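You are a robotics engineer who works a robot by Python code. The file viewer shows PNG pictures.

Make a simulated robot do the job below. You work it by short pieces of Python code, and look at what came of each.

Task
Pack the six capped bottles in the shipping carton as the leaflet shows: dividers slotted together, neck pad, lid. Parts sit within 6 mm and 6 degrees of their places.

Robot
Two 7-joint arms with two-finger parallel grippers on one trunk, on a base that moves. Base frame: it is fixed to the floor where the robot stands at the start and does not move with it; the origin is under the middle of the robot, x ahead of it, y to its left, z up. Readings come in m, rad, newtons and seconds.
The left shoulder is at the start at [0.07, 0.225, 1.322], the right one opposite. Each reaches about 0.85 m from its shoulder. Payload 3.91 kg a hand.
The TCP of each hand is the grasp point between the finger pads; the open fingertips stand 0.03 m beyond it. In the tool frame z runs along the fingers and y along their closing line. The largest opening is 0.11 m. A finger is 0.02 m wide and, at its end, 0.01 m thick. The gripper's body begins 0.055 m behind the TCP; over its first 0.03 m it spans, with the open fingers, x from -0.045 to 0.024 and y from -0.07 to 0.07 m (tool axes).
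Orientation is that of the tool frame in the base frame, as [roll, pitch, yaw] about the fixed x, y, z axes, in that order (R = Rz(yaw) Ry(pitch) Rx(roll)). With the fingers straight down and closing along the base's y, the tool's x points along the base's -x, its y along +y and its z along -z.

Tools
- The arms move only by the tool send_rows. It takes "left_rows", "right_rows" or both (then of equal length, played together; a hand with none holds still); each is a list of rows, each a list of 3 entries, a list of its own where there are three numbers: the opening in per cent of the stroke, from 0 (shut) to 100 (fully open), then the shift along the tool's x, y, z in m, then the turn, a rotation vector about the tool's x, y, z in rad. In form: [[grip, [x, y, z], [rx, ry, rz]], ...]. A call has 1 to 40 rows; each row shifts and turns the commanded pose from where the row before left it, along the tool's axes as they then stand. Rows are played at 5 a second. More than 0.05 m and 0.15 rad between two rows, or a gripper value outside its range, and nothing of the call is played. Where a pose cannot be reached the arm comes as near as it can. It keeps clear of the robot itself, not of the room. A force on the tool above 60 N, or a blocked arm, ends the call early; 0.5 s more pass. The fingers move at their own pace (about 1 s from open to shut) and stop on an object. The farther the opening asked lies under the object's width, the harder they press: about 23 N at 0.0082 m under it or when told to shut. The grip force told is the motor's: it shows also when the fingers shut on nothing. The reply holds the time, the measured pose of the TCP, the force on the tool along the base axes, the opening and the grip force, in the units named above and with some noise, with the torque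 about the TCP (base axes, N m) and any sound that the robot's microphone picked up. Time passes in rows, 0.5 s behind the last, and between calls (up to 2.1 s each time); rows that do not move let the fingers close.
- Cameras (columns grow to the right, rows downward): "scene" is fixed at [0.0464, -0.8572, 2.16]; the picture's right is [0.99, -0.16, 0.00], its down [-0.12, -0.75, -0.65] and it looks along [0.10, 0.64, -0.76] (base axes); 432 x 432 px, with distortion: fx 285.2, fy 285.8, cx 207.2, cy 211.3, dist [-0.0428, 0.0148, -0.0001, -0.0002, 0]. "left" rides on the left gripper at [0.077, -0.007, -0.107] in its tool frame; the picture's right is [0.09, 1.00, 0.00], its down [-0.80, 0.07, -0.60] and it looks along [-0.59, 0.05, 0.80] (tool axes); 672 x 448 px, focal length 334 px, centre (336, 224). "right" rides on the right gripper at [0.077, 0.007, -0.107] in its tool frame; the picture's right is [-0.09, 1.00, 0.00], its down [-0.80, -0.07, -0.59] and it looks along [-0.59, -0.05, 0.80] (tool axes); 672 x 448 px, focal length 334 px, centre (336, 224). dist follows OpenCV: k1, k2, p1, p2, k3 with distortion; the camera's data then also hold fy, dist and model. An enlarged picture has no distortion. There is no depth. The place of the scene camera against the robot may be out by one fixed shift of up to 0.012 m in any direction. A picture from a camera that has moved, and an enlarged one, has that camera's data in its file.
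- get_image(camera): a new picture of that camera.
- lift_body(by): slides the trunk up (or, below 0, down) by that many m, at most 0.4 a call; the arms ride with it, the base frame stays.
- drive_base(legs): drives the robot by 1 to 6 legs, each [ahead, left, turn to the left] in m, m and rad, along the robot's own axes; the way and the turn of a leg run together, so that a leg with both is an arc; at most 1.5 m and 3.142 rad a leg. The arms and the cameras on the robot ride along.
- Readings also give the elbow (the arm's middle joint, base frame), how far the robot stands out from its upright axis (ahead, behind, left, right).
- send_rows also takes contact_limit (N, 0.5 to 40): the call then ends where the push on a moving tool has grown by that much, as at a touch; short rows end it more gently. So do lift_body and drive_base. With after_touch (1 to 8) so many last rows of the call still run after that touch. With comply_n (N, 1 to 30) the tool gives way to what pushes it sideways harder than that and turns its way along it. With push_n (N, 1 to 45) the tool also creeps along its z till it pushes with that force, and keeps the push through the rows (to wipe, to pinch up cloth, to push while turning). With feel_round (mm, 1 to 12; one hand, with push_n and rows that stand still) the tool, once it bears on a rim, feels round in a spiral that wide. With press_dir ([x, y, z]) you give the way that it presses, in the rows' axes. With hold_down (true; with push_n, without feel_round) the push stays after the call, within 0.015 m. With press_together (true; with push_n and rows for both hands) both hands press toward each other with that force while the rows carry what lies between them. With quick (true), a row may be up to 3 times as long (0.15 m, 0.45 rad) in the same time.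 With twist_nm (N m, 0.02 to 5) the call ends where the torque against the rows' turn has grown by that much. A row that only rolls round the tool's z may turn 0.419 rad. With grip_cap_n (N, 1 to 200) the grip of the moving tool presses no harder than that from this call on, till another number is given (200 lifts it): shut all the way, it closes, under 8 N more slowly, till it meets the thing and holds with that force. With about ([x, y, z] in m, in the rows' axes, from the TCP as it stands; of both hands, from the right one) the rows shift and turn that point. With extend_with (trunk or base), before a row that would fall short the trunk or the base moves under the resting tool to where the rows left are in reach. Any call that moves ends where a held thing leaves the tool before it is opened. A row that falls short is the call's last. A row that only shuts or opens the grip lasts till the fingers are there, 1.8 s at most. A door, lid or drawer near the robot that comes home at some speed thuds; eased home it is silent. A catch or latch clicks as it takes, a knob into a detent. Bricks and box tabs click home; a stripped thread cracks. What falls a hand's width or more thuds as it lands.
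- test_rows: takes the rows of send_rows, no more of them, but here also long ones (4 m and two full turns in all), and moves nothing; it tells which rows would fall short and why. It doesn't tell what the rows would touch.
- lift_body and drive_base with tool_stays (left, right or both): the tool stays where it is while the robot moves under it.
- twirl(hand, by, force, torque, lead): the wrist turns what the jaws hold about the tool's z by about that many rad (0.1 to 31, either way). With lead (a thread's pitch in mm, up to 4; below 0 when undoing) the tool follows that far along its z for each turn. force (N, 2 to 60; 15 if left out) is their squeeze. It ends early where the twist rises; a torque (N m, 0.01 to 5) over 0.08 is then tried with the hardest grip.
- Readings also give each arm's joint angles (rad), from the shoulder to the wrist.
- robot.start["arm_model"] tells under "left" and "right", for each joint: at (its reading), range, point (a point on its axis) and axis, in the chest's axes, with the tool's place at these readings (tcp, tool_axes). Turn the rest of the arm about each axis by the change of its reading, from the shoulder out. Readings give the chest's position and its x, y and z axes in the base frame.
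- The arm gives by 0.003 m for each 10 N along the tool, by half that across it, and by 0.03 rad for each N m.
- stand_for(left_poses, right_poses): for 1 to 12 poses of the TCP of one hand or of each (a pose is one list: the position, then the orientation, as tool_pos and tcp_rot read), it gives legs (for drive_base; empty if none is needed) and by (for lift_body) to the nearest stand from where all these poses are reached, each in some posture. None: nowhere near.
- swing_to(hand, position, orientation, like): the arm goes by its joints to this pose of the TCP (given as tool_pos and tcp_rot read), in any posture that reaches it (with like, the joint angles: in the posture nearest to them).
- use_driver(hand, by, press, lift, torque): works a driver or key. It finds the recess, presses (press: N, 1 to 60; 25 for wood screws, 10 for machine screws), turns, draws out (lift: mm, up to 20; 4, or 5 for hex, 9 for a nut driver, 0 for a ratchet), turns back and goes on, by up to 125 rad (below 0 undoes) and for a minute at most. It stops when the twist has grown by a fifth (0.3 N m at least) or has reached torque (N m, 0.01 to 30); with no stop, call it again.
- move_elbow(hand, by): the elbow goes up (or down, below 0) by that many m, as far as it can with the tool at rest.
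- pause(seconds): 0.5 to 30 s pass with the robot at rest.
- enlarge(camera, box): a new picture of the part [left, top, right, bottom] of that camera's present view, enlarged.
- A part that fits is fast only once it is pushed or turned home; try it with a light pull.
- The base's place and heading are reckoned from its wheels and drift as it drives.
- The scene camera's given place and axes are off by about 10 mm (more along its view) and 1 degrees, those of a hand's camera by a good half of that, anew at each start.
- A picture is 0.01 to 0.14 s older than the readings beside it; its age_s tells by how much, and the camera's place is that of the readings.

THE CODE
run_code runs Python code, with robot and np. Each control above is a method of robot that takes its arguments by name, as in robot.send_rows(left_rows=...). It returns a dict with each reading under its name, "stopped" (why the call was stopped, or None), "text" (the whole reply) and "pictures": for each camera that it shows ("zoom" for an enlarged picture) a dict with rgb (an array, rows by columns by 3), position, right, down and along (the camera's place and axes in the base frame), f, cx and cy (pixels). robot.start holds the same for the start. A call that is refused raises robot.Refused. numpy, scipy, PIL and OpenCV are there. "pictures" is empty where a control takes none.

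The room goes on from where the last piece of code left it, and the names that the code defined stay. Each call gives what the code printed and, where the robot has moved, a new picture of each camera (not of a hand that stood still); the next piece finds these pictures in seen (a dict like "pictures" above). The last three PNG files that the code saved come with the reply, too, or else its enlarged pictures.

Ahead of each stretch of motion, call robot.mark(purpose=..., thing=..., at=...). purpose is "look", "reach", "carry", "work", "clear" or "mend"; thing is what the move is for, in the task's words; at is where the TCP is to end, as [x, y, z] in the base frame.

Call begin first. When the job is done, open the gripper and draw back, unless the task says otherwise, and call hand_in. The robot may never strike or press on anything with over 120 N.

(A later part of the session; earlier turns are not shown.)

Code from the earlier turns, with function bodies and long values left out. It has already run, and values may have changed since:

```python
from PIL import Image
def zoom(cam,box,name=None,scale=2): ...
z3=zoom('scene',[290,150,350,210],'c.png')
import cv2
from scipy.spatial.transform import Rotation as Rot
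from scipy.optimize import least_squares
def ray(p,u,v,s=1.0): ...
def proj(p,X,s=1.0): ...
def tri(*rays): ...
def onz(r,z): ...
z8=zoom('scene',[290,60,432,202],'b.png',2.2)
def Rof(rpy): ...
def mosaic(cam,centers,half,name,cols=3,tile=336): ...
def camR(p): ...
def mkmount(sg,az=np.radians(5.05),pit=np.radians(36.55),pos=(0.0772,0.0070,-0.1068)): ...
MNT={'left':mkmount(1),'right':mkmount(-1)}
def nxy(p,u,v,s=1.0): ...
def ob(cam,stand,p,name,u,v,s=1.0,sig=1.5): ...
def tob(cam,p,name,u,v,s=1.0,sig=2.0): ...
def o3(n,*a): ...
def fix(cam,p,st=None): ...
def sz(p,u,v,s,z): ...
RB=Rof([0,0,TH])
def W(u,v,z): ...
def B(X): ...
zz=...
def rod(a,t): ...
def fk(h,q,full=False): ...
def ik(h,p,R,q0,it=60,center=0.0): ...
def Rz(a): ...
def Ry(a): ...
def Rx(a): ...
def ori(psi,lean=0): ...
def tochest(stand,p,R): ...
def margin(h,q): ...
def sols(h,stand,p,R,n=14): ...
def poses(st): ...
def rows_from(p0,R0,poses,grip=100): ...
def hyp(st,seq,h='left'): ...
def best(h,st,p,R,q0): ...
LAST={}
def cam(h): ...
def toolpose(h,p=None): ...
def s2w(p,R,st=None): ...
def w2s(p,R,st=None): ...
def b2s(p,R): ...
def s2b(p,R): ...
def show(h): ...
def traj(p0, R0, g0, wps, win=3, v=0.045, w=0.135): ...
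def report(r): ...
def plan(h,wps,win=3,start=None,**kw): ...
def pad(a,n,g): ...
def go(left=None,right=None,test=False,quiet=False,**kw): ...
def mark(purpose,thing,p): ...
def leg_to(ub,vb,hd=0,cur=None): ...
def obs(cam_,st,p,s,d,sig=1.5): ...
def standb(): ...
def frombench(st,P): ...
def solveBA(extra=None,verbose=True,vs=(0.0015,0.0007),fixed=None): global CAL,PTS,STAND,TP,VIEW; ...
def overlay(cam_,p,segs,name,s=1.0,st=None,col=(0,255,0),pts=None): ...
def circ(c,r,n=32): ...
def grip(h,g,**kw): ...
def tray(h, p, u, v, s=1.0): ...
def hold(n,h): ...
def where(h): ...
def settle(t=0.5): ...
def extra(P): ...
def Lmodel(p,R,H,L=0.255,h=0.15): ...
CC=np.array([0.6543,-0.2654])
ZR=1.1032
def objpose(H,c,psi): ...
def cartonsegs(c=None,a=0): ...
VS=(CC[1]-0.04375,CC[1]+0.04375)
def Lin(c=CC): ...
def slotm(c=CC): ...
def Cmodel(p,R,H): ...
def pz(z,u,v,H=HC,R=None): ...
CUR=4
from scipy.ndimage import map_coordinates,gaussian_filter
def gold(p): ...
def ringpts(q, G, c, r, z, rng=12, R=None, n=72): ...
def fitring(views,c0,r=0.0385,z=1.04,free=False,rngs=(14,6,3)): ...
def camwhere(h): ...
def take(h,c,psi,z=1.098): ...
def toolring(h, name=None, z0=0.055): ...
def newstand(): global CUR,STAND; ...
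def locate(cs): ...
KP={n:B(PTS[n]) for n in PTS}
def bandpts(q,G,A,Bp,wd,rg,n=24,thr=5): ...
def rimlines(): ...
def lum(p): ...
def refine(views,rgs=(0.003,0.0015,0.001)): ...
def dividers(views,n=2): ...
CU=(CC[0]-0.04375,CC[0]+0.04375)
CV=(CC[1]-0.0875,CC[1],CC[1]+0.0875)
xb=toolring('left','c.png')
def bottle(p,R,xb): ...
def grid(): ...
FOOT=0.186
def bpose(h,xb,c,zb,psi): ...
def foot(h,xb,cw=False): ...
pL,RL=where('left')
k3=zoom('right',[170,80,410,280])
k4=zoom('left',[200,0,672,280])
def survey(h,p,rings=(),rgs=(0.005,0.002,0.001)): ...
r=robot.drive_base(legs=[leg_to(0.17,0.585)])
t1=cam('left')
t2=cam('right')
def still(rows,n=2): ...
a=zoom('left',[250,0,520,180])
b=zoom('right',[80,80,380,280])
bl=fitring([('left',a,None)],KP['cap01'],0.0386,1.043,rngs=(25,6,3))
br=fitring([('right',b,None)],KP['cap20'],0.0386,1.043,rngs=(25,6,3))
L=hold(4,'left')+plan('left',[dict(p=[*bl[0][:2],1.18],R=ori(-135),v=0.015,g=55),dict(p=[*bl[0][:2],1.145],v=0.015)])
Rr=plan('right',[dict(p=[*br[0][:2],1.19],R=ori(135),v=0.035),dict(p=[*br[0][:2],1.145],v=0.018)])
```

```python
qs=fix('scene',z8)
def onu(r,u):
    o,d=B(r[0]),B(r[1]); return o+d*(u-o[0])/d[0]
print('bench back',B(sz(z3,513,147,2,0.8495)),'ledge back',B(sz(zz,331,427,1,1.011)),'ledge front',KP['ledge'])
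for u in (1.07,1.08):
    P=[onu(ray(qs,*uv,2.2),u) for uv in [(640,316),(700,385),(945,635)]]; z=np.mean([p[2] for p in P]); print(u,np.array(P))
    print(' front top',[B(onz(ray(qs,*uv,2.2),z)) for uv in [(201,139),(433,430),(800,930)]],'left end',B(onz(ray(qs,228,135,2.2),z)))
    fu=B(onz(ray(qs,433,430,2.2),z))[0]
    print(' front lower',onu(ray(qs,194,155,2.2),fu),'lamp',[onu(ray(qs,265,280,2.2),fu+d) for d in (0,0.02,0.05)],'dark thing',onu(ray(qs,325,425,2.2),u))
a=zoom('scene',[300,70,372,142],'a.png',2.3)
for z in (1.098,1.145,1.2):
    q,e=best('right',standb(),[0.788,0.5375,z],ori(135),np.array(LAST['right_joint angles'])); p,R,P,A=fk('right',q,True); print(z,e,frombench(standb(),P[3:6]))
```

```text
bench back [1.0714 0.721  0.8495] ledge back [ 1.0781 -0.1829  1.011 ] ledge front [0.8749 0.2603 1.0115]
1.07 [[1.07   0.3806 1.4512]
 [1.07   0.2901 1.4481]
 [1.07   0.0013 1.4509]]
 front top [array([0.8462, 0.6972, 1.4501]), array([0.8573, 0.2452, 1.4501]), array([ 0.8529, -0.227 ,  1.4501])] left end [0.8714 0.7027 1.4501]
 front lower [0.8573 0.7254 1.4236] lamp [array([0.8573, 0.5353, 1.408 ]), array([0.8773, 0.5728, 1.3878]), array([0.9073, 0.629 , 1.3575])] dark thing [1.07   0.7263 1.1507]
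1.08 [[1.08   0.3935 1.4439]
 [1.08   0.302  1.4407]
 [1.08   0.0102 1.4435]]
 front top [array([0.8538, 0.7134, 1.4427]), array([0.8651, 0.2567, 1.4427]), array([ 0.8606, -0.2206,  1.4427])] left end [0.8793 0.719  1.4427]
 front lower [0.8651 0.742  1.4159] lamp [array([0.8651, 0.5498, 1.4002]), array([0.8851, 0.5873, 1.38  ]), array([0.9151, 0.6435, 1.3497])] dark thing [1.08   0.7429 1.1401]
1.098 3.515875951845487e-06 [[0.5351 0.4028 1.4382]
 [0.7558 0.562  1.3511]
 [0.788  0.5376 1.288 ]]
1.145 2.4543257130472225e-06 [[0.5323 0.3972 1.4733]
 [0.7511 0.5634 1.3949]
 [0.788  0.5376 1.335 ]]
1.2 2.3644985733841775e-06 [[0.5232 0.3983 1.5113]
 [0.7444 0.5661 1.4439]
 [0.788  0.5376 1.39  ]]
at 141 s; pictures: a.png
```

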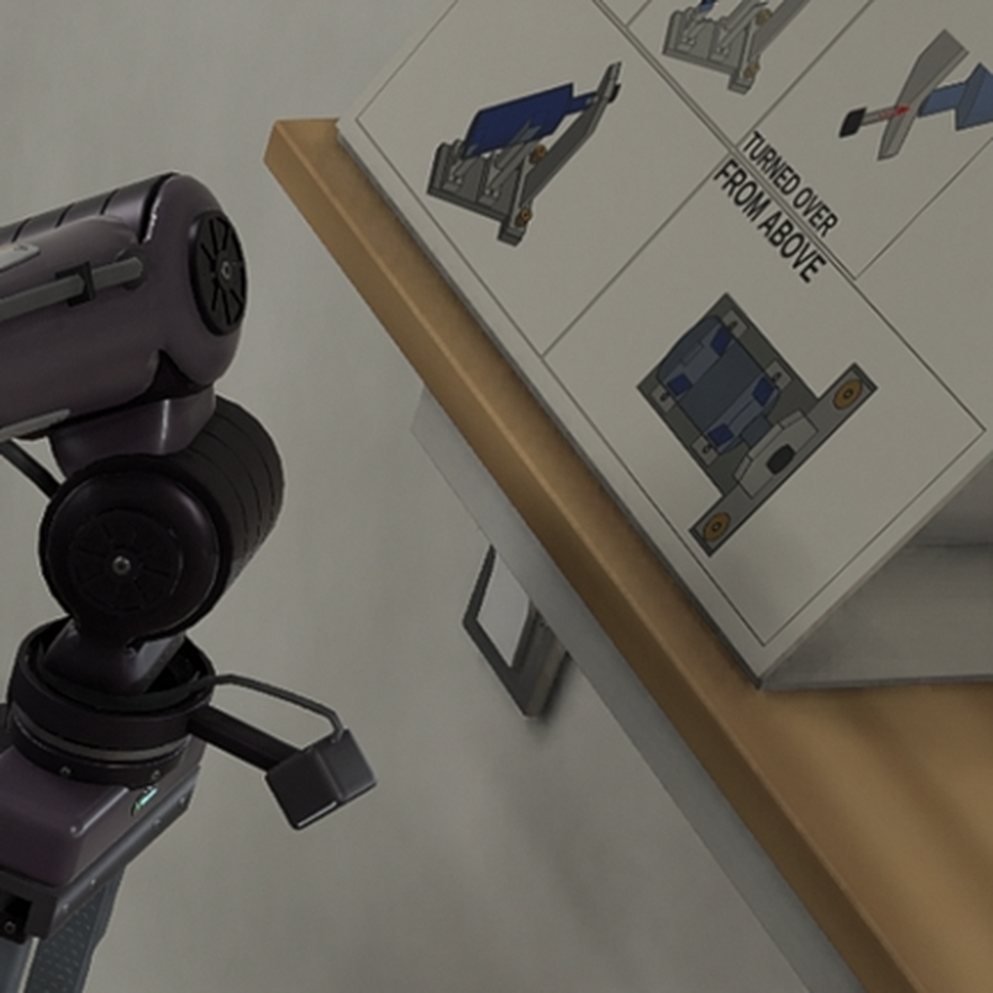

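```python
L=hold(5,'left')+plan('left',[dict(p=[*bl[0][:2],1.18],R=ori(-135),v=0.015,g=55),dict(p=[*bl[0][:2],1.145],v=0.015)])
Rr=still(plan('right',[dict(p=[0.75,0.50,1.16],R=ori(135),v=0.035),dict(p=[*br[0][:2],1.147],v=0.018)]))
go(L,Rr,test=True)
mark('reach','bottles',[*br[0][:2],1.098])
r=go(L,Rr,quiet=True); show('left');show('right'); print(r['left_force'],r['right_force'],r['left_opening'])
a=zoom('left',[200,0,480,200]); b=zoom('right',[200,10,480,210])
bl=fitring([('left',a,None)],bl[0],0.0386,1.043,rngs=(25,6,3)); br=fitring([('right',b,None)],br[0],0.0386,1.043,rngs=(25,6,3)); print(bl,br)
print(camwhere('left')[0],camwhere('right')[0])
```

```text
14 rows; every row is in reach
left bench [0.5868 0.6385 1.145 ] psi -134.66 z-axis [-0.0036 -0.0042 -1.    ]
right bench [0.7888 0.5379 1.145 ] psi 135.04 z-axis [ 0.0021 -0.0027 -1.    ]
[-0.1, 0.9, 0.2] [0.1, -0.2, -0.2] 0.0608
(array([0.5868, 0.6355, 0.0386, 1.043 ]), 56, np.float64(0.0055957477753700025)) (array([0.7871, 0.537 , 0.0386, 1.043 ]), 47, np.float64(0.12002947675920916))
[0.5865 0.6381 1.1449] [0.7881 0.5372 1.1451]
at 145 s; pictures: scene, right, left, 343_zoom.png, 344_zoom.png
```

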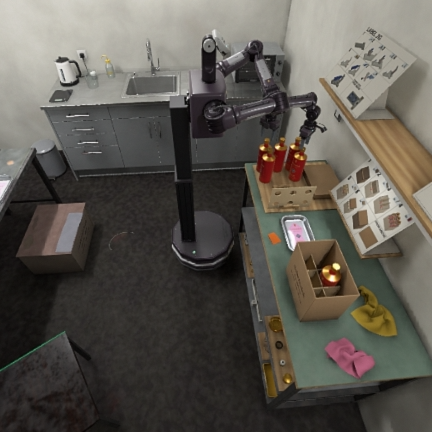

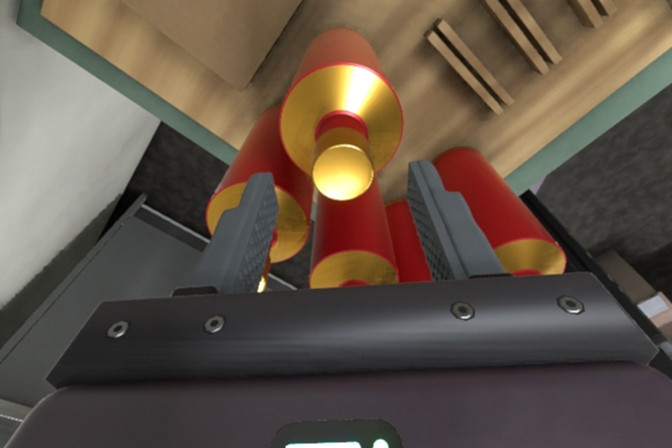

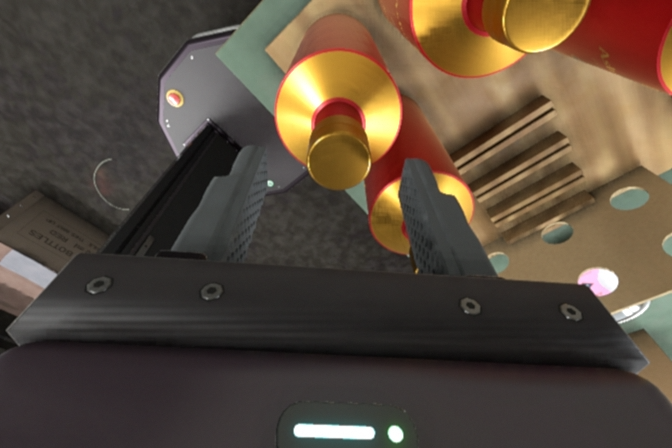

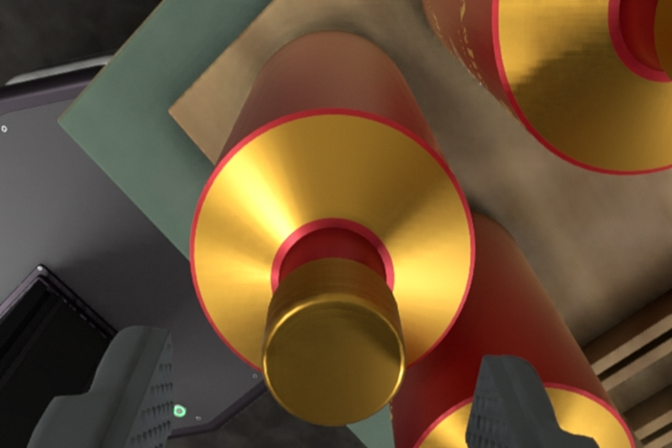

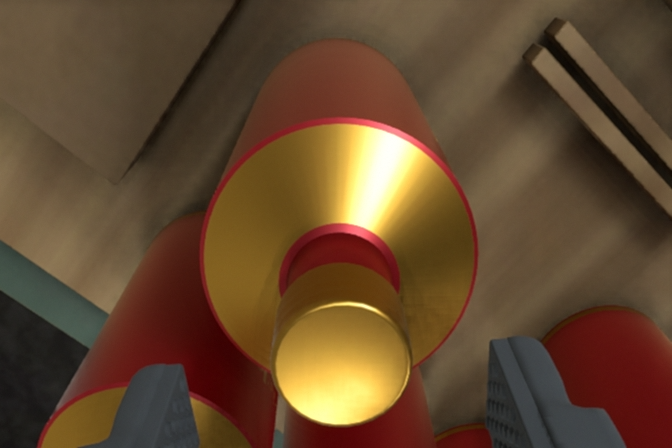

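```python
PSI={'left':-135,'right':135}
def take2(C):
    rows={}
    for h,c in C.items():
        pw,_=where(h); pc,_=camwhere(h); t=np.r_[np.array(c[:2])+(pw-pc)[:2],1.098]
        rows[h]=plan(h,[dict(p=t,R=ori(PSI[h]),v=0.014)],win=2)
    r=go(**rows,quiet=True)
    if r.get('stopped'): return
    r=go(**{h:[[0.,[0,0,0],[0,0,0]]] for h in C},quiet=True)
    for h in C: print(h,r[h+'_opening'],r[h+'_gripper_force'],r[h+'_force']); show(h)
    return {h:toolring(h) for h in C}
X0=take2({'left':bl[0],'right':br[0]})
pL,_=where('left'); pR,_=where('right'); vb=standb()[1]
wl=[dict(p=pL+[0,0,0.03],v=0.012),dict(p=[pL[0]-0.003,pL[1]+0.005,1.33],v=0.03),dict(p=[0.612,vb+0.0875,1.372],R=ori(-135),v=0.03)]
wr=[dict(p=pR+[0,0,0.015],v=0.01),dict(p=[0.735,0.515,1.16],v=0.025),dict(p=[0.698,vb-0.0875,1.372],R=ori(135),v=0.03)]
L=plan('left',wl);Rr=plan('right',wr); go(L,Rr,test=True)
```

```text
left 0.0317 23.2 [-0.5, 1.4, -0.2]
left bench [0.5878 0.6359 1.0973] psi -135.22 z-axis [-0.001   0.0067 -1.    ]
right 0.0313 23.0 [-1.3, -0.4, 0.4]
right bench [0.7873 0.5389 1.0991] psi 135.08 z-axis [-0.0033 -0.0025 -1.    ]
left ring in tool [-0.0007  0.0001  0.0547] 88 0.0039786877858577485
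right ring in tool [ 0.001  -0.0002  0.0563] 81 0.002482220489277709
15 rows; every row is in reach
at 148 s; pictures: scene, right, left, 358_zoom.png, 359_zoom.png
```

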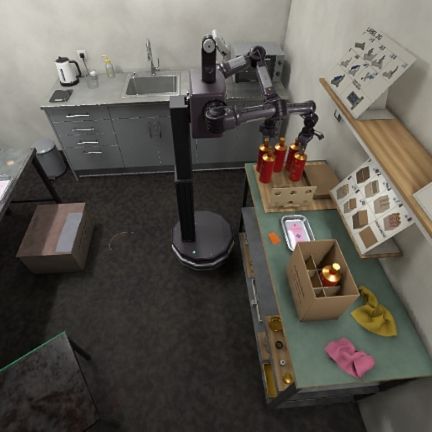

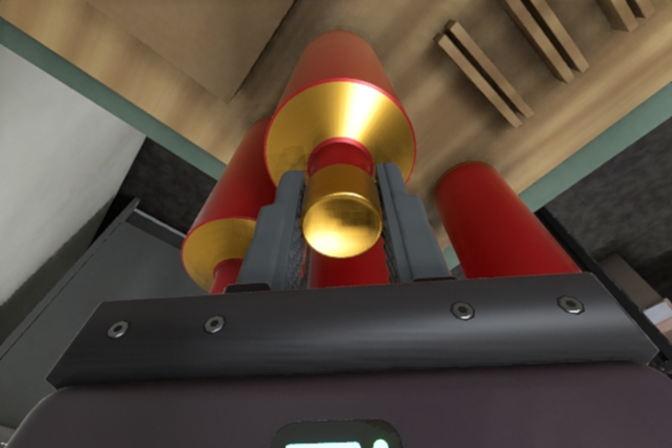

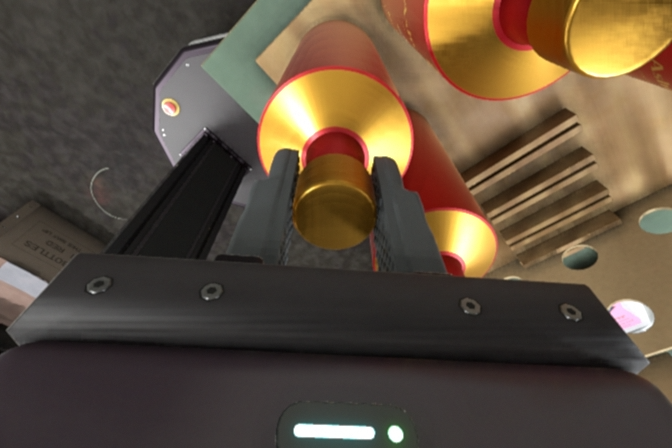

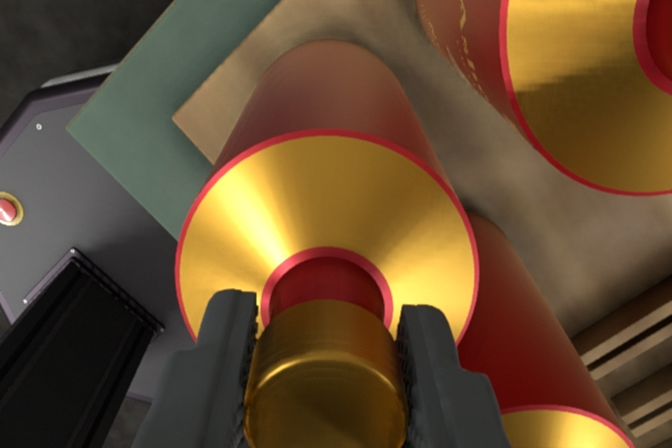

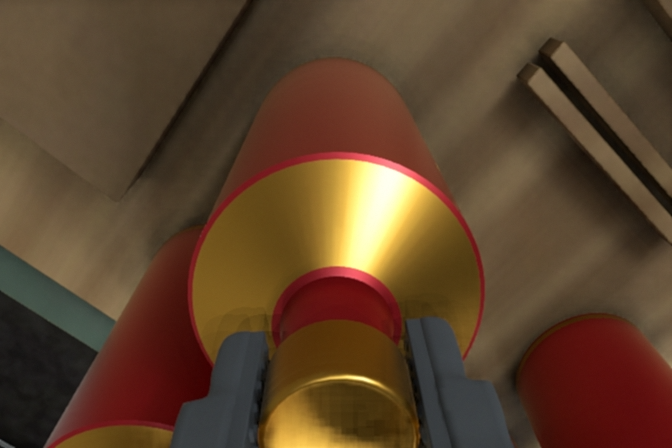

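```python
mark('carry','bottles',wr[-1]['p'])
r=go(L,Rr,quiet=True); print(r['left_force'],r['right_force']); pL,_=show('left'); pR,_=show('right')
if not r.get('stopped') and min(pL[2],pR[2])>1.365:
    mark('carry','bottles',[0.698,-0.35,1.372])
    r=robot.drive_base(legs=[leg_to(0.165,CC[1])]); report(r); settle(); show('left'); show('right')
    t1=cam('left'); t2=cam('right')
    overlay('left',t1,cartonsegs()+grid(),'a.png',1.8); overlay('right',t2,cartonsegs()+grid(),'b.png',1.8)
```

```text
[0.8, 0.0, -5.6] [0.4, 0.1, -5.8]
left bench [0.6111 0.6637 1.3717] psi -135.26 z-axis [ 0.0063 -0.0023 -1.    ]
right bench [0.6977 0.4857 1.3713] psi 135.04 z-axis [ 0.0017  0.0058 -1.    ]
  time_s 156.7
  left_tool_pos [0.5565, -0.286, 1.3722]
  left_tcp_rot [3.137, -0.003, 0.59]
  left_force [0.4, -1.1, -5.9]
  left_torque [0.02, -0.04, -0.02]
  left_opening 0.0317
  left_gripper_force 22.8
  left_joint angles [2.529, 0.354, -2.086, 1.78, -1.265, 0.827, 0.52]
  left_elbow [0.3961, -0.0193, 1.6532]
  right_tool_pos [0.6089, -0.477, 1.3715]
  right_tcp_rot [-3.135, 0.005, -0.976]
  right_force [-0.1, -0.1, -6.4]
  right_torque [-0.01, 0.04, 0.0]
  right_opening 0.0313
  right_gripper_force 22.9
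  right_joint angles [2.447, 0.195, -2.267, 1.417, -1.262, 0.909, 0.283]
  right_elbow [0.3205, -0.5968, 1.6467]
  robot x, y, heading [0.103, -0.2816, -0.178]
  chest position [0.1086, -0.2861, 1.4263]
  stops so far 1, the hardest at 67 N
left bench [ 0.612  -0.1832  1.3714] psi -137.07 z-axis [ 0.0053 -0.0042 -1.    ]
right bench [ 0.6941 -0.3638  1.3723] psi 133.29 z-axis [ 0.001   0.0071 -1.    ]
at 157 s; pictures: scene, right, left, a.png, b.png
```

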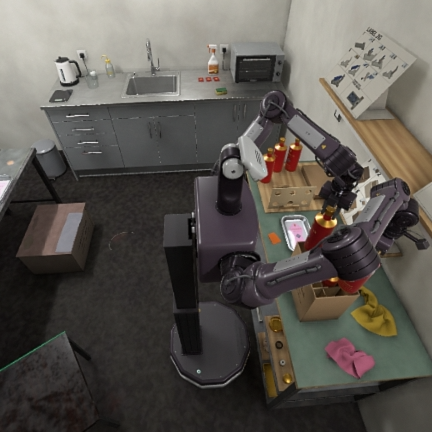

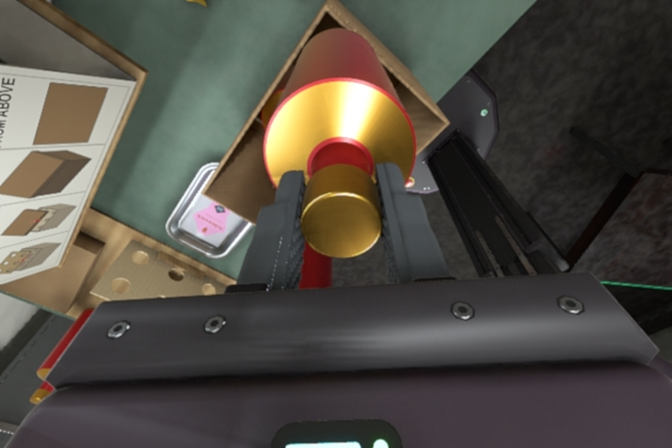

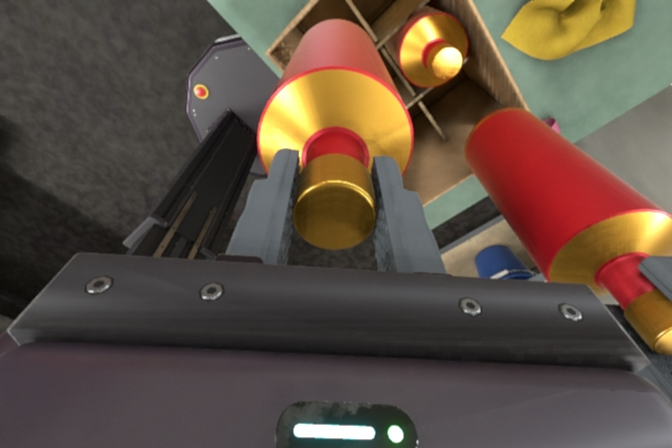

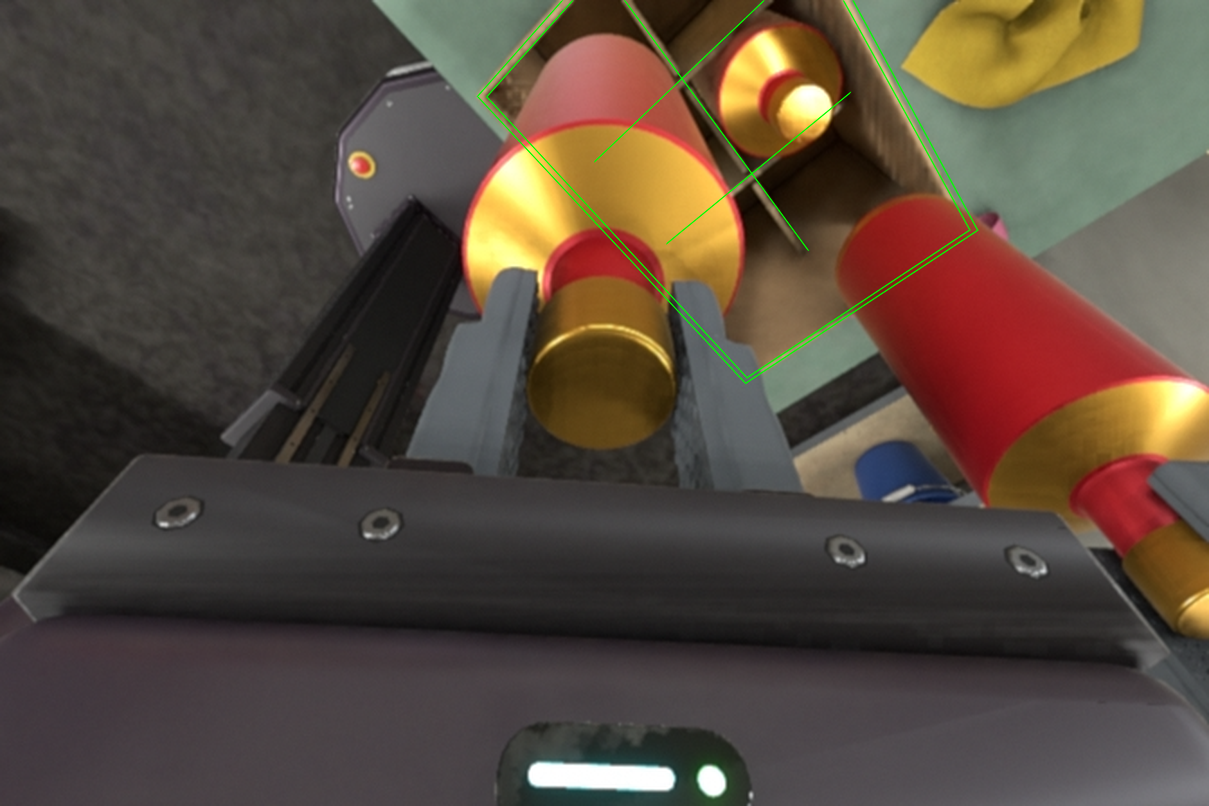

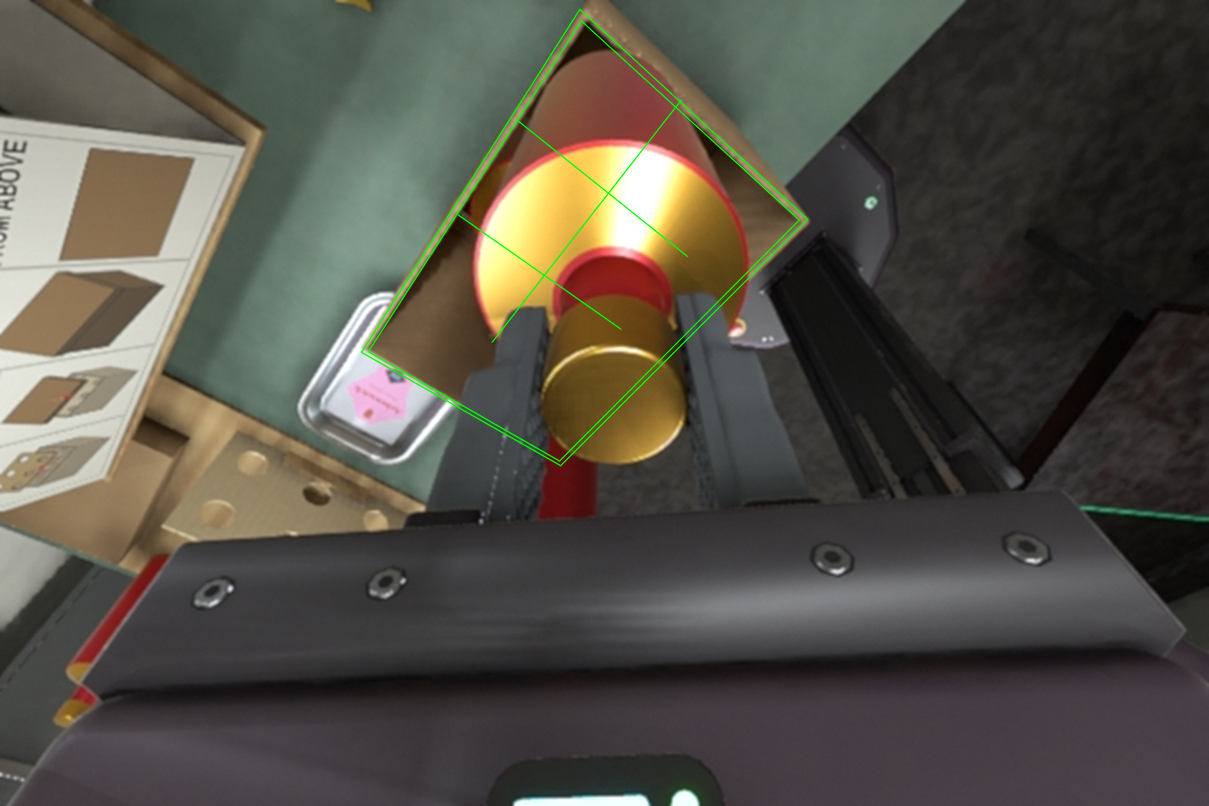

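```python
def toolcam(h,p):
    Rm,pm=MNT[h]; dR,dt=CAL[h]; R=Rm@dR; q=dict(p); q.update(position=RB@(pm+Rm@dt),right=RB@R[:,0],down=RB@R[:,1],along=RB@R[:,2]); return q
def toolfoot(h,xb,name=None):
    p=zoom(h,[260,0,410,100]); q=toolcam(h,p); im=gaussian_filter(p['rgb'].astype(float),(1,1,0)); z=xb[2]+0.183; x=xb[:2].copy()
    for rg in (0.004,0.0015):
        D=[]
        for t in np.radians(np.linspace(-62,62,50)):
            e=np.array([np.cos(t),np.sin(t),0]); off=np.arange(-rg,rg,0.0001); X=np.r_[x,z]+(0.04+off[:,None])*e; uv=proj(q,X@RB.T)
            g=np.stack([map_coordinates(im[...,k],uv[:,::-1].T,order=1) for k in range(3)],1); red=g[:,0]-g[:,1]
            d=np.linalg.norm(g[:-6]-g[6:],axis=1)*(red[:-6]>red[6:]-1); k=np.argmax(d)
            if d[k]>5 and 0<k<len(d)-1: D.append((e[0],e[1],off[k]+0.0003))
        D=np.array(D); s=least_squares(lambda y:(D[:,:2]@y-D[:,2])*1000,[0,0],loss='cauchy',f_scale=0.2,x_scale=0.001); x=x+s.x
    print(h,'foot in tool',x,len(D),np.round(np.median(np.abs(s.fun)),2))
    if name:
        o=np.array(Image.fromarray(p['rgb']).resize((1008,672),Image.LANCZOS)); uv=proj(q,np.array(circ([*x,z],0.04,64))@RB.T,1.5); cv2.polylines(o,[np.round(uv*16).astype(np.int32)],False,(0,255,0),1,cv2.LINE_AA,4); Image.fromarray(o).save(name)
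    return np.r_[x,xb[2]]
newstand()
k3=zoom('right',[170,0,480,210]); k4=zoom('left',[250,0,580,220])
survey('left',k4,[np.array([CU[1],CV[1]])]); s1=STAND[CUR].copy(); survey('right',k3); STAND[CUR]=(s1+STAND[CUR])/2
XB={h:toolring(h) for h in PSI}; XF={h:toolfoot(h,XB[h],n) for h,n in zip(PSI,('a.png','b.png'))}
for h in PSI: show(h); print(foot(h,XF[h]))
overlay('right',k3,cartonsegs()+grid(),'c.png',1.8);
```

```text
left rim shift [ -1.4924  -1.9734 -14.2068] [13, 11, 1, 7] med 0.08 | rim shift [ 0.0026  0.0062 -0.1042] [13, 11, 1, 8] med 0.1
  L left offset mm 0.05 slope 0.0082 n 35 med 0.05 range -0.115..0.097
  c0 left offset mm -1.09 slope 0.0021 n 11 med 0.03 range -0.017..0.075
  c1 left offset mm -0.59 slope 0.0099 n 5 med 0.12 range -0.002..0.014
  ring off mm [0.5 1.7] 32 0.25
right rim shift [ 0.8237  0.9014 -0.1717] [24, 23, 4, 1] med 0.11 | rim shift [-0.0141  0.021   0.2591] [24, 19, 4, 1] med 0.1
left ring in tool [-0.0007  0.0001  0.0549] 87 0.0028245382672070773
right ring in tool [ 0.0011 -0.0003  0.0565] 85 0.005680356676161791
left foot in tool [-0.0011  0.0007] 49 0.02
right foot in tool [ 0.0018 -0.0005] 50 0.01
left bench [ 0.6119 -0.1823  1.3714] psi -136.26 z-axis [ 0.0054 -0.0041 -1.    ]
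[ 0.6129 -0.1846  1.1305]
right bench [ 0.6966 -0.3618  1.3723] psi 134.10 z-axis [ 0.0009  0.0072 -1.    ]
[ 0.6985 -0.361   1.1299]
at 157 s; pictures: a.png, b.png, c.png
```

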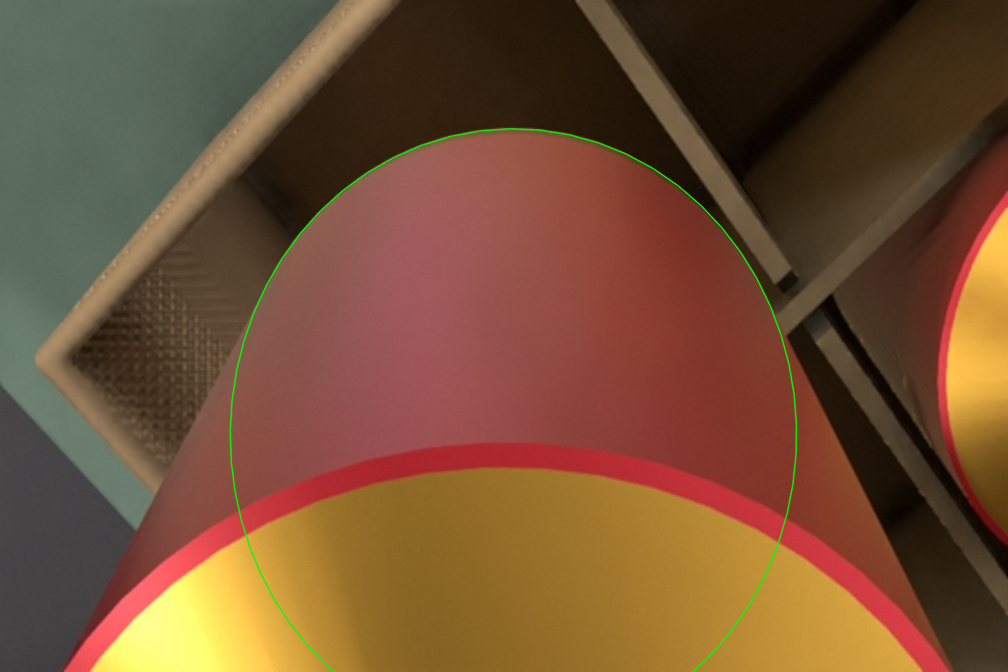

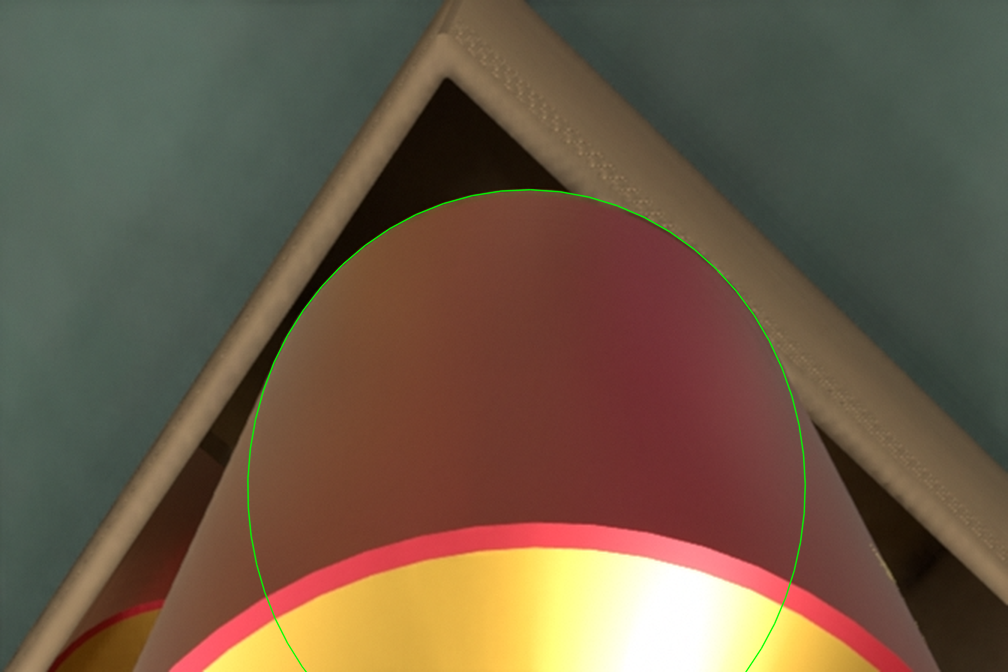

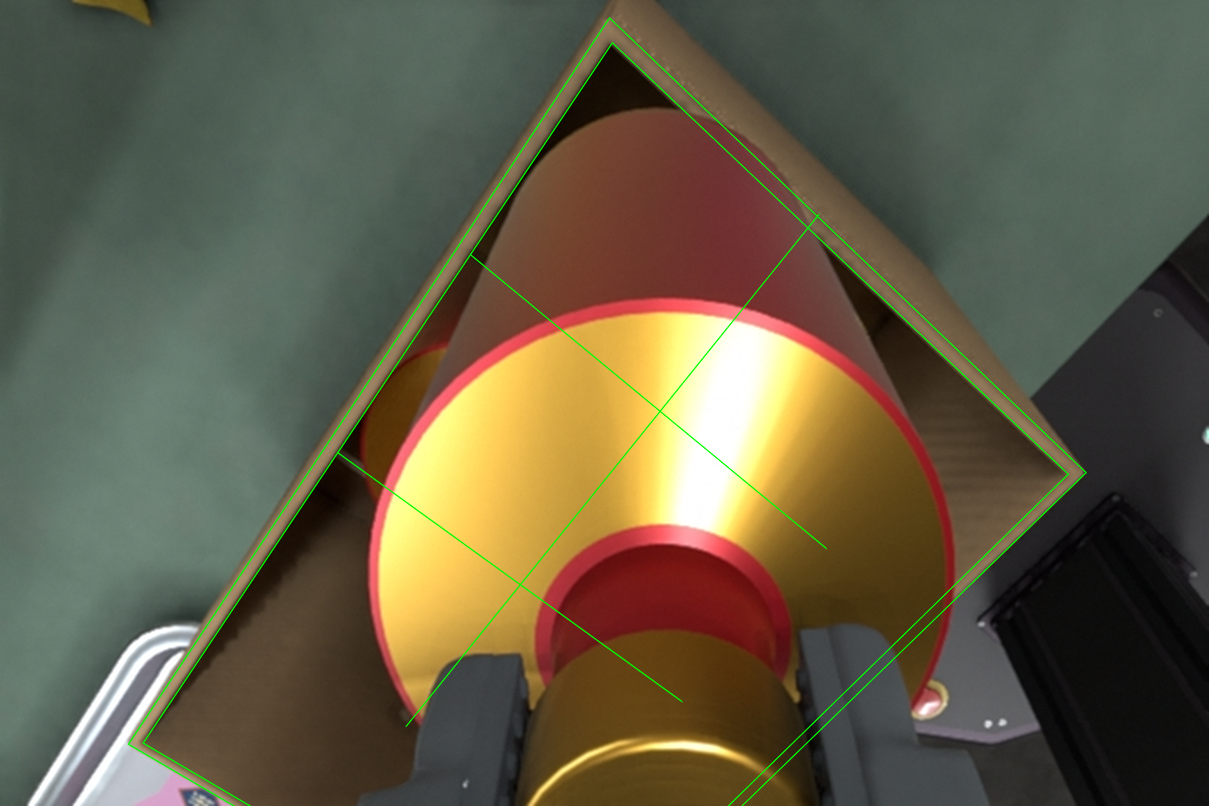

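```python
def bpose2(h,c,zb):
    ax=np.r_[(XF[h]-XB[h])[:2],0.183]; ax/=np.linalg.norm(ax)
    R=ori(PSI[h])@Rot.from_rotvec(np.cross(ax,[0,0,1])).as_matrix()
    return dict(p=np.r_[c[:2],zb]-R@(XF[h]+[0,0,FOOT]),R=R)
def lower(CELL):
    rows={}
    for h,c in CELL.items():
        d=c-CC; bias=-0.0045*np.sign(d)*(np.abs(d)>0.02)
        rows[h]=still(plan(h,[dict(**bpose2(h,c+bias,ZR+0.018),v=0.007),dict(**bpose2(h,c+bias,ZR-0.02),v=0.013),dict(**bpose2(h,c+0.2*bias,1.04),v=0.018),dict(**bpose2(h,c,1.011),v=0.011)]),3)
    r=go(**rows,quiet=True)
    for h in CELL: print(h,r[h+'_force'])
    return r
def check(CELL,names=('a.png','b.png')):
    keep=STAND[CUR].copy(); err={}
    for (h,c),nm in zip(CELL.items(),names):
        STAND[CUR]=keep; p=zoom(h,[110,0,560,260]); survey(h,p)
        XB[h]=toolring(h); f=foot(h,XF[h],True); err[h]=c-f[:2]; print('  ',h,'foot',f,'needs mm',np.round(err[h]*1000,1))
        pc,Rc=camwhere(h); overlay(h,p,cartonsegs()+grid()+[circ(f,0.04)],nm,1.8)
    STAND[CUR]=keep; return err
CELL={'left':CC+[-0.0433,0.0870],'right':CC+[0.0435,-0.0884]}
mark('carry','bottles',[*CELL['right'],1.095])
lower(CELL); err=check(CELL)
```

```text
left [0.5, 0.0, -5.5]
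right [0.4, 2.7, -5.1]
left rim shift [-0.0538  4.2923 11.9831] [2, 0, 5, 10] med 0.28 | rim shift [-0.0004  0.0435  0.5099] [4, 1, 3, 10] med 0.21
  L left offset mm -0.08 slope 0.0207 n 28 med 0.05 range -0.115..0.109
  c0 left offset mm -3.29 slope -0.0050 n 13 med 0.04 range -0.037..0.010
  c1 left offset mm -3.04 slope 0.0037 n 7 med 0.04 range -0.006..0.072
left ring in tool [-0.0006  0.0001  0.0549] 88 0.009175999092971704
   left foot [ 0.6143 -0.1827  1.0123] needs mm [-3.3  4.3]
right rim shift [-0.5427  1.4494  0.9574] [24, 24, 12, 6] med 0.49 | rim shift [-0.0052 -0.0242 -0.1156] [24, 24, 12, 4] med 0.12
right ring in tool [ 0.0007 -0.0004  0.0566] 87 0.00840052602042729
   right foot [ 0.699  -0.3559  1.0111] needs mm [-1.2  2.1]
at 161 s; pictures: scene, right, left, a.png, b.png
```

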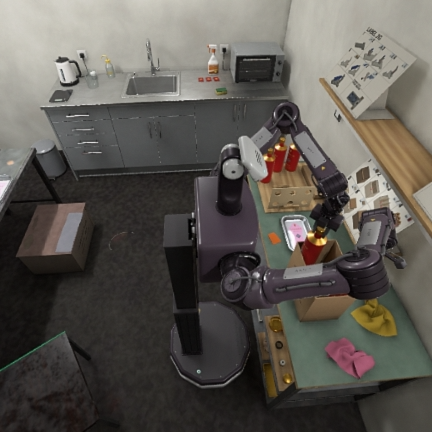

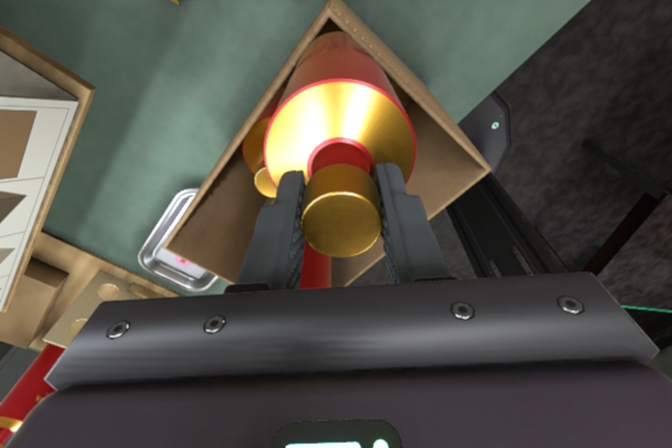

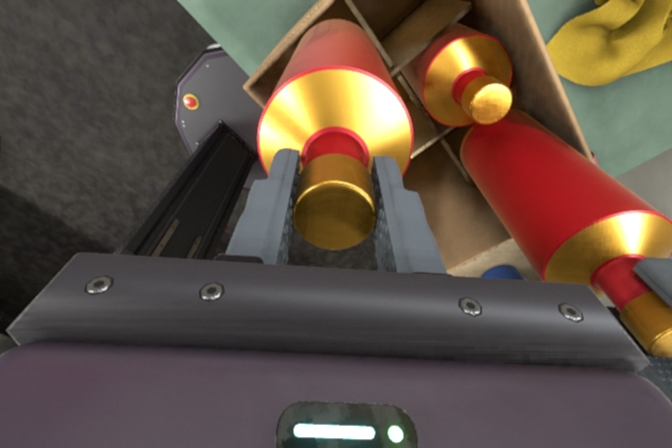

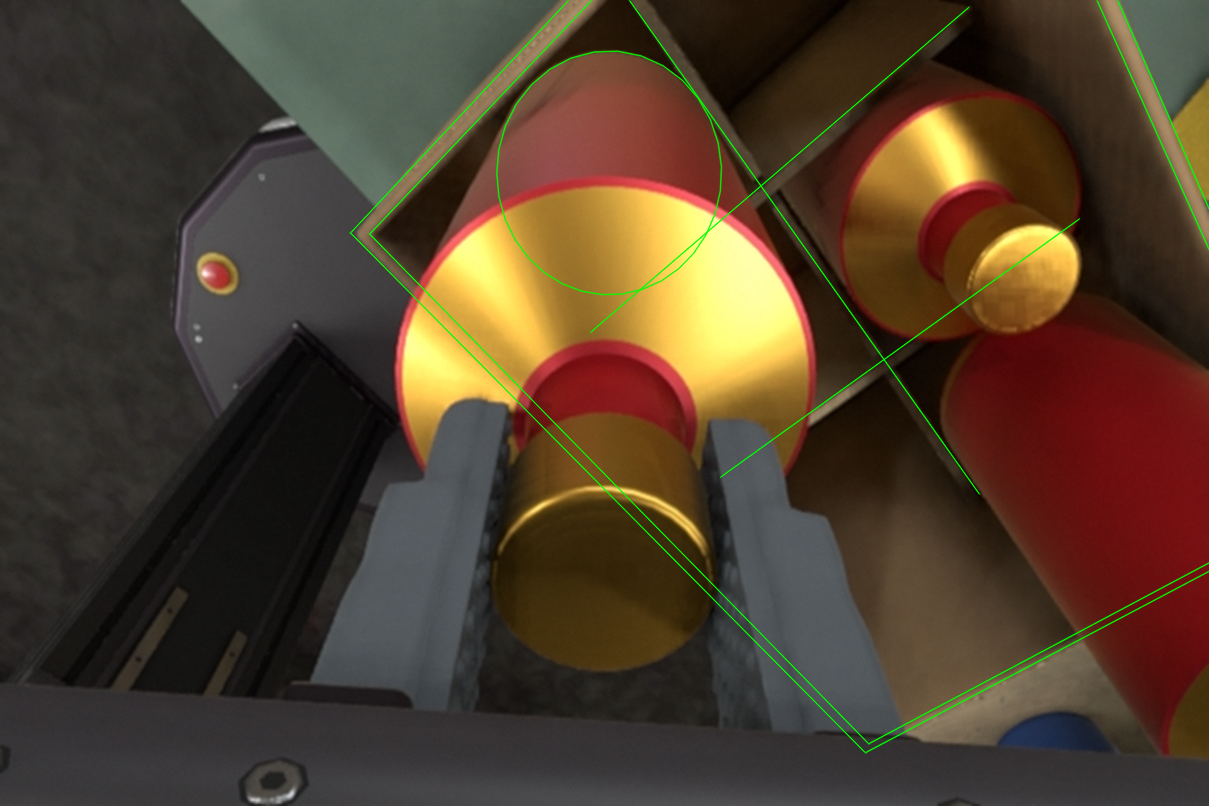

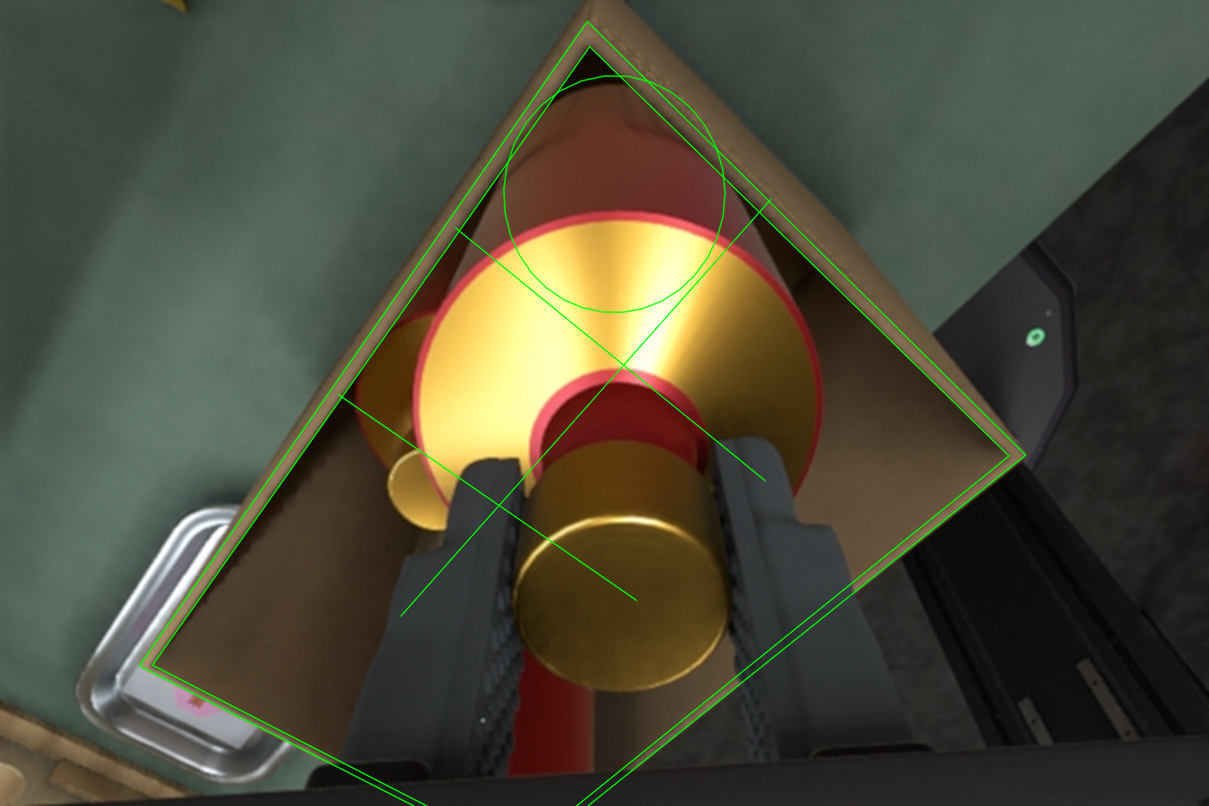

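```python
GRID={'L':(0.0003,0.0095),'c0':(-0.0014,0.003),'c1':(-0.0011,0.012)}
def gridlines():
    a,b=GRID['L']; out=[([CC[0]+a-0.125*b,CC[1]-0.125,1.003],[CC[0]+a+0.125*b,CC[1]+0.125,1.003])]
    for i in range(2):
        a,b=GRID['c%d'%i]; out.append(([CC[0]-0.082,VS[i]+a-0.082*b,1.003],[CC[0]+0.082,VS[i]+a+0.082*b,1.003]))
    return out
def shiftfit(h,p,rgs=(0.003,0.0015),usegrid=True):
    # small shift of the carton as this camera sees it, heading held
    x=np.zeros(2); q=fix(h,p); G=lum(p)
    for rg in rgs:
        D=[];cnt=[]
        for A,Bp in rimlines()+(gridlines() if usegrid else []):
            d=bandpts(q,G,np.array(A)+[*x,0],np.array(Bp)+[*x,0],0.0037,rg,n=40); D+=d; cnt.append((len(d),round(float(np.median([k[2] for k in d]))*1000,1)) if d else 0)
        J=np.array([n[:2] for P,n,o,s in D]); y=np.array([d[2] for d in D])
        s=least_squares(lambda e:(J@e-y)*1000,np.zeros(2),loss='cauchy',f_scale=0.5,x_scale=0.001); x=x+s.x
    print(h,'carton seen shifted mm',np.round(x*1000,1),cnt); return x
def check(CELL,names=('a.png','b.png')):
    err={}
    for (h,c),nm in zip(CELL.items(),names):
        p=zoom(h,[150,0,540,260]); x=shiftfit(h,p)
        XB[h]=toolring(h); f=foot(h,XF[h],True); err[h]=c+x-f[:2]; print('  ',h,'foot',f,'needs mm',np.round(err[h]*1000,1))
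        overlay(h,p,[np.array(s)+[*x,0] for s in cartonsegs()+gridlines()]+[circ(f,0.04)],nm,1.8)
    return err
err=check(CELL)
```

```text
left carton seen shifted mm [-0.6  2.4] [0, (4, -0.1), (3, 0.8), (16, 1.2), (31, 0.0), (15, -0.1), (10, -0.1)]
left ring in tool [-0.0006  0.0001  0.0549] 88 0.01457771008119349
   left foot [ 0.6131 -0.179   1.0123] needs mm [-2.7  3. ]
right carton seen shifted mm [-0.6  1.4] [(40, 0.0), (38, 0.0), (11, 0.9), (1, 2.5), (2, 0.0), (4, -1.2), 0]
right ring in tool [ 0.0007 -0.0004  0.0566] 85 0.011583296645377439
   right foot [ 0.6985 -0.3544  1.0111] needs mm [-1.3  2. ]
at 161 s; pictures: a.png, b.png
```

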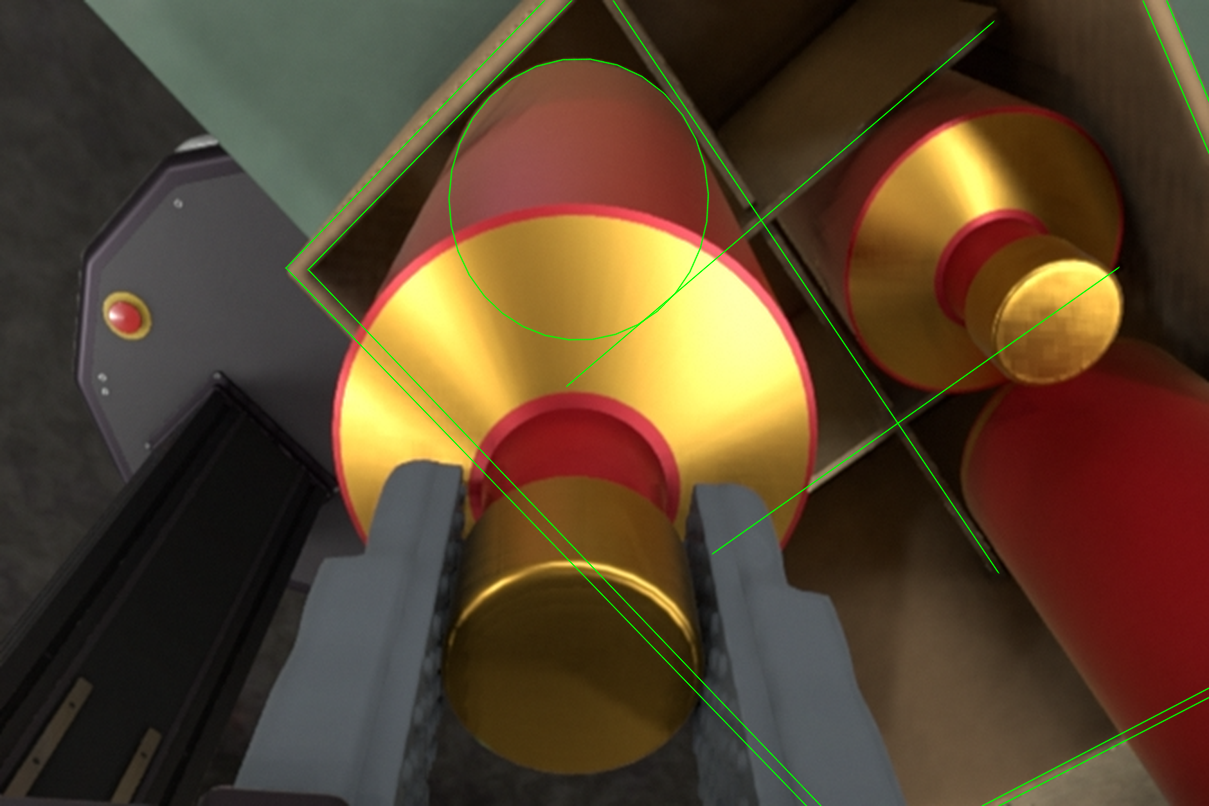

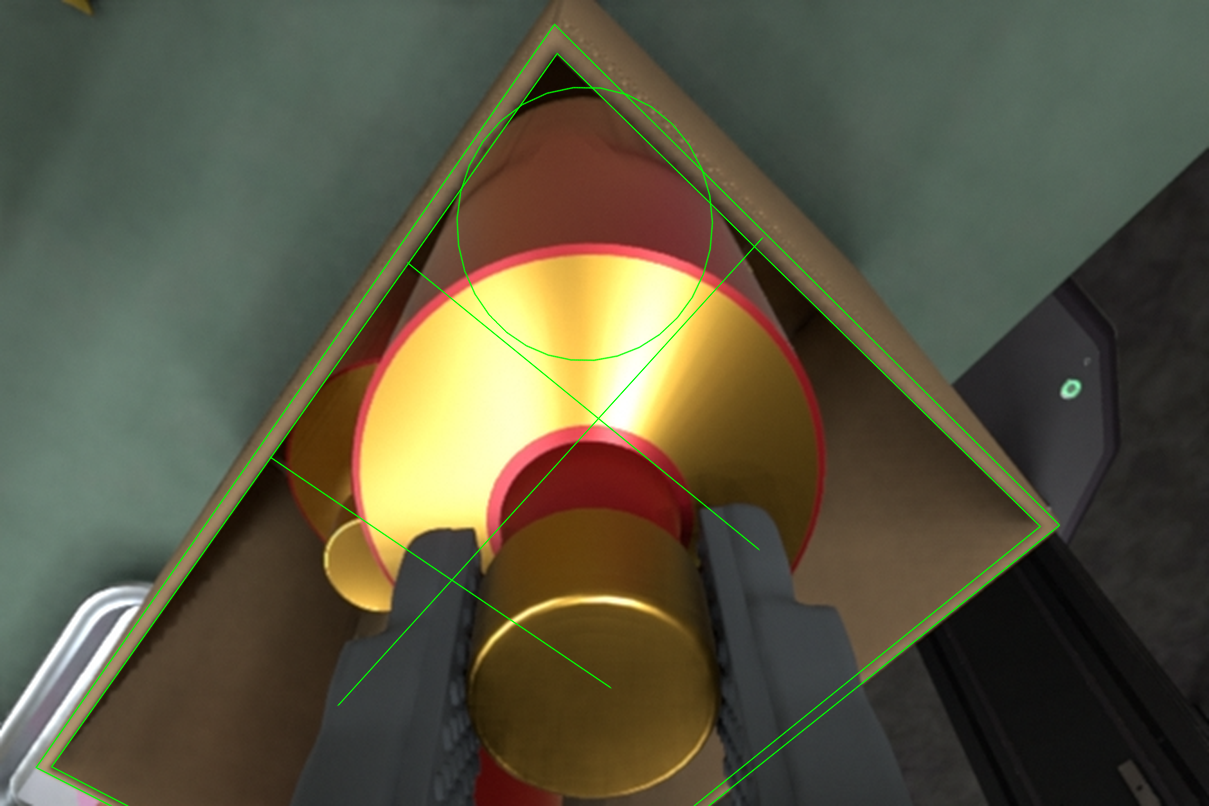

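```python
def enter(ERR):
    P={h:where(h)[0]+np.r_[e,0] for h,e in ERR.items()}
    r=go(**{h:plan(h,[dict(p=p+[0,0,-0.002],t=2),dict(p=p+[0,0,-0.028],v=0.005)],win=1) for h,p in P.items()},contact_limit=4,quiet=True)
    for h in ERR: print(h,r[h+'_force'],foot(h,XF[h]))
    return r
r=enter({'left':np.array([-0.0025,0.0031]),'right':np.array([-0.0003,0.0013])})
```

```text
left [-0.4, 0.1, -6.1] [ 0.6092 -0.176   0.9843]
right [0.5, 0.5, -5.3] [ 0.6954 -0.3549  0.9836]
at 164 s; pictures: scene, right, left
```

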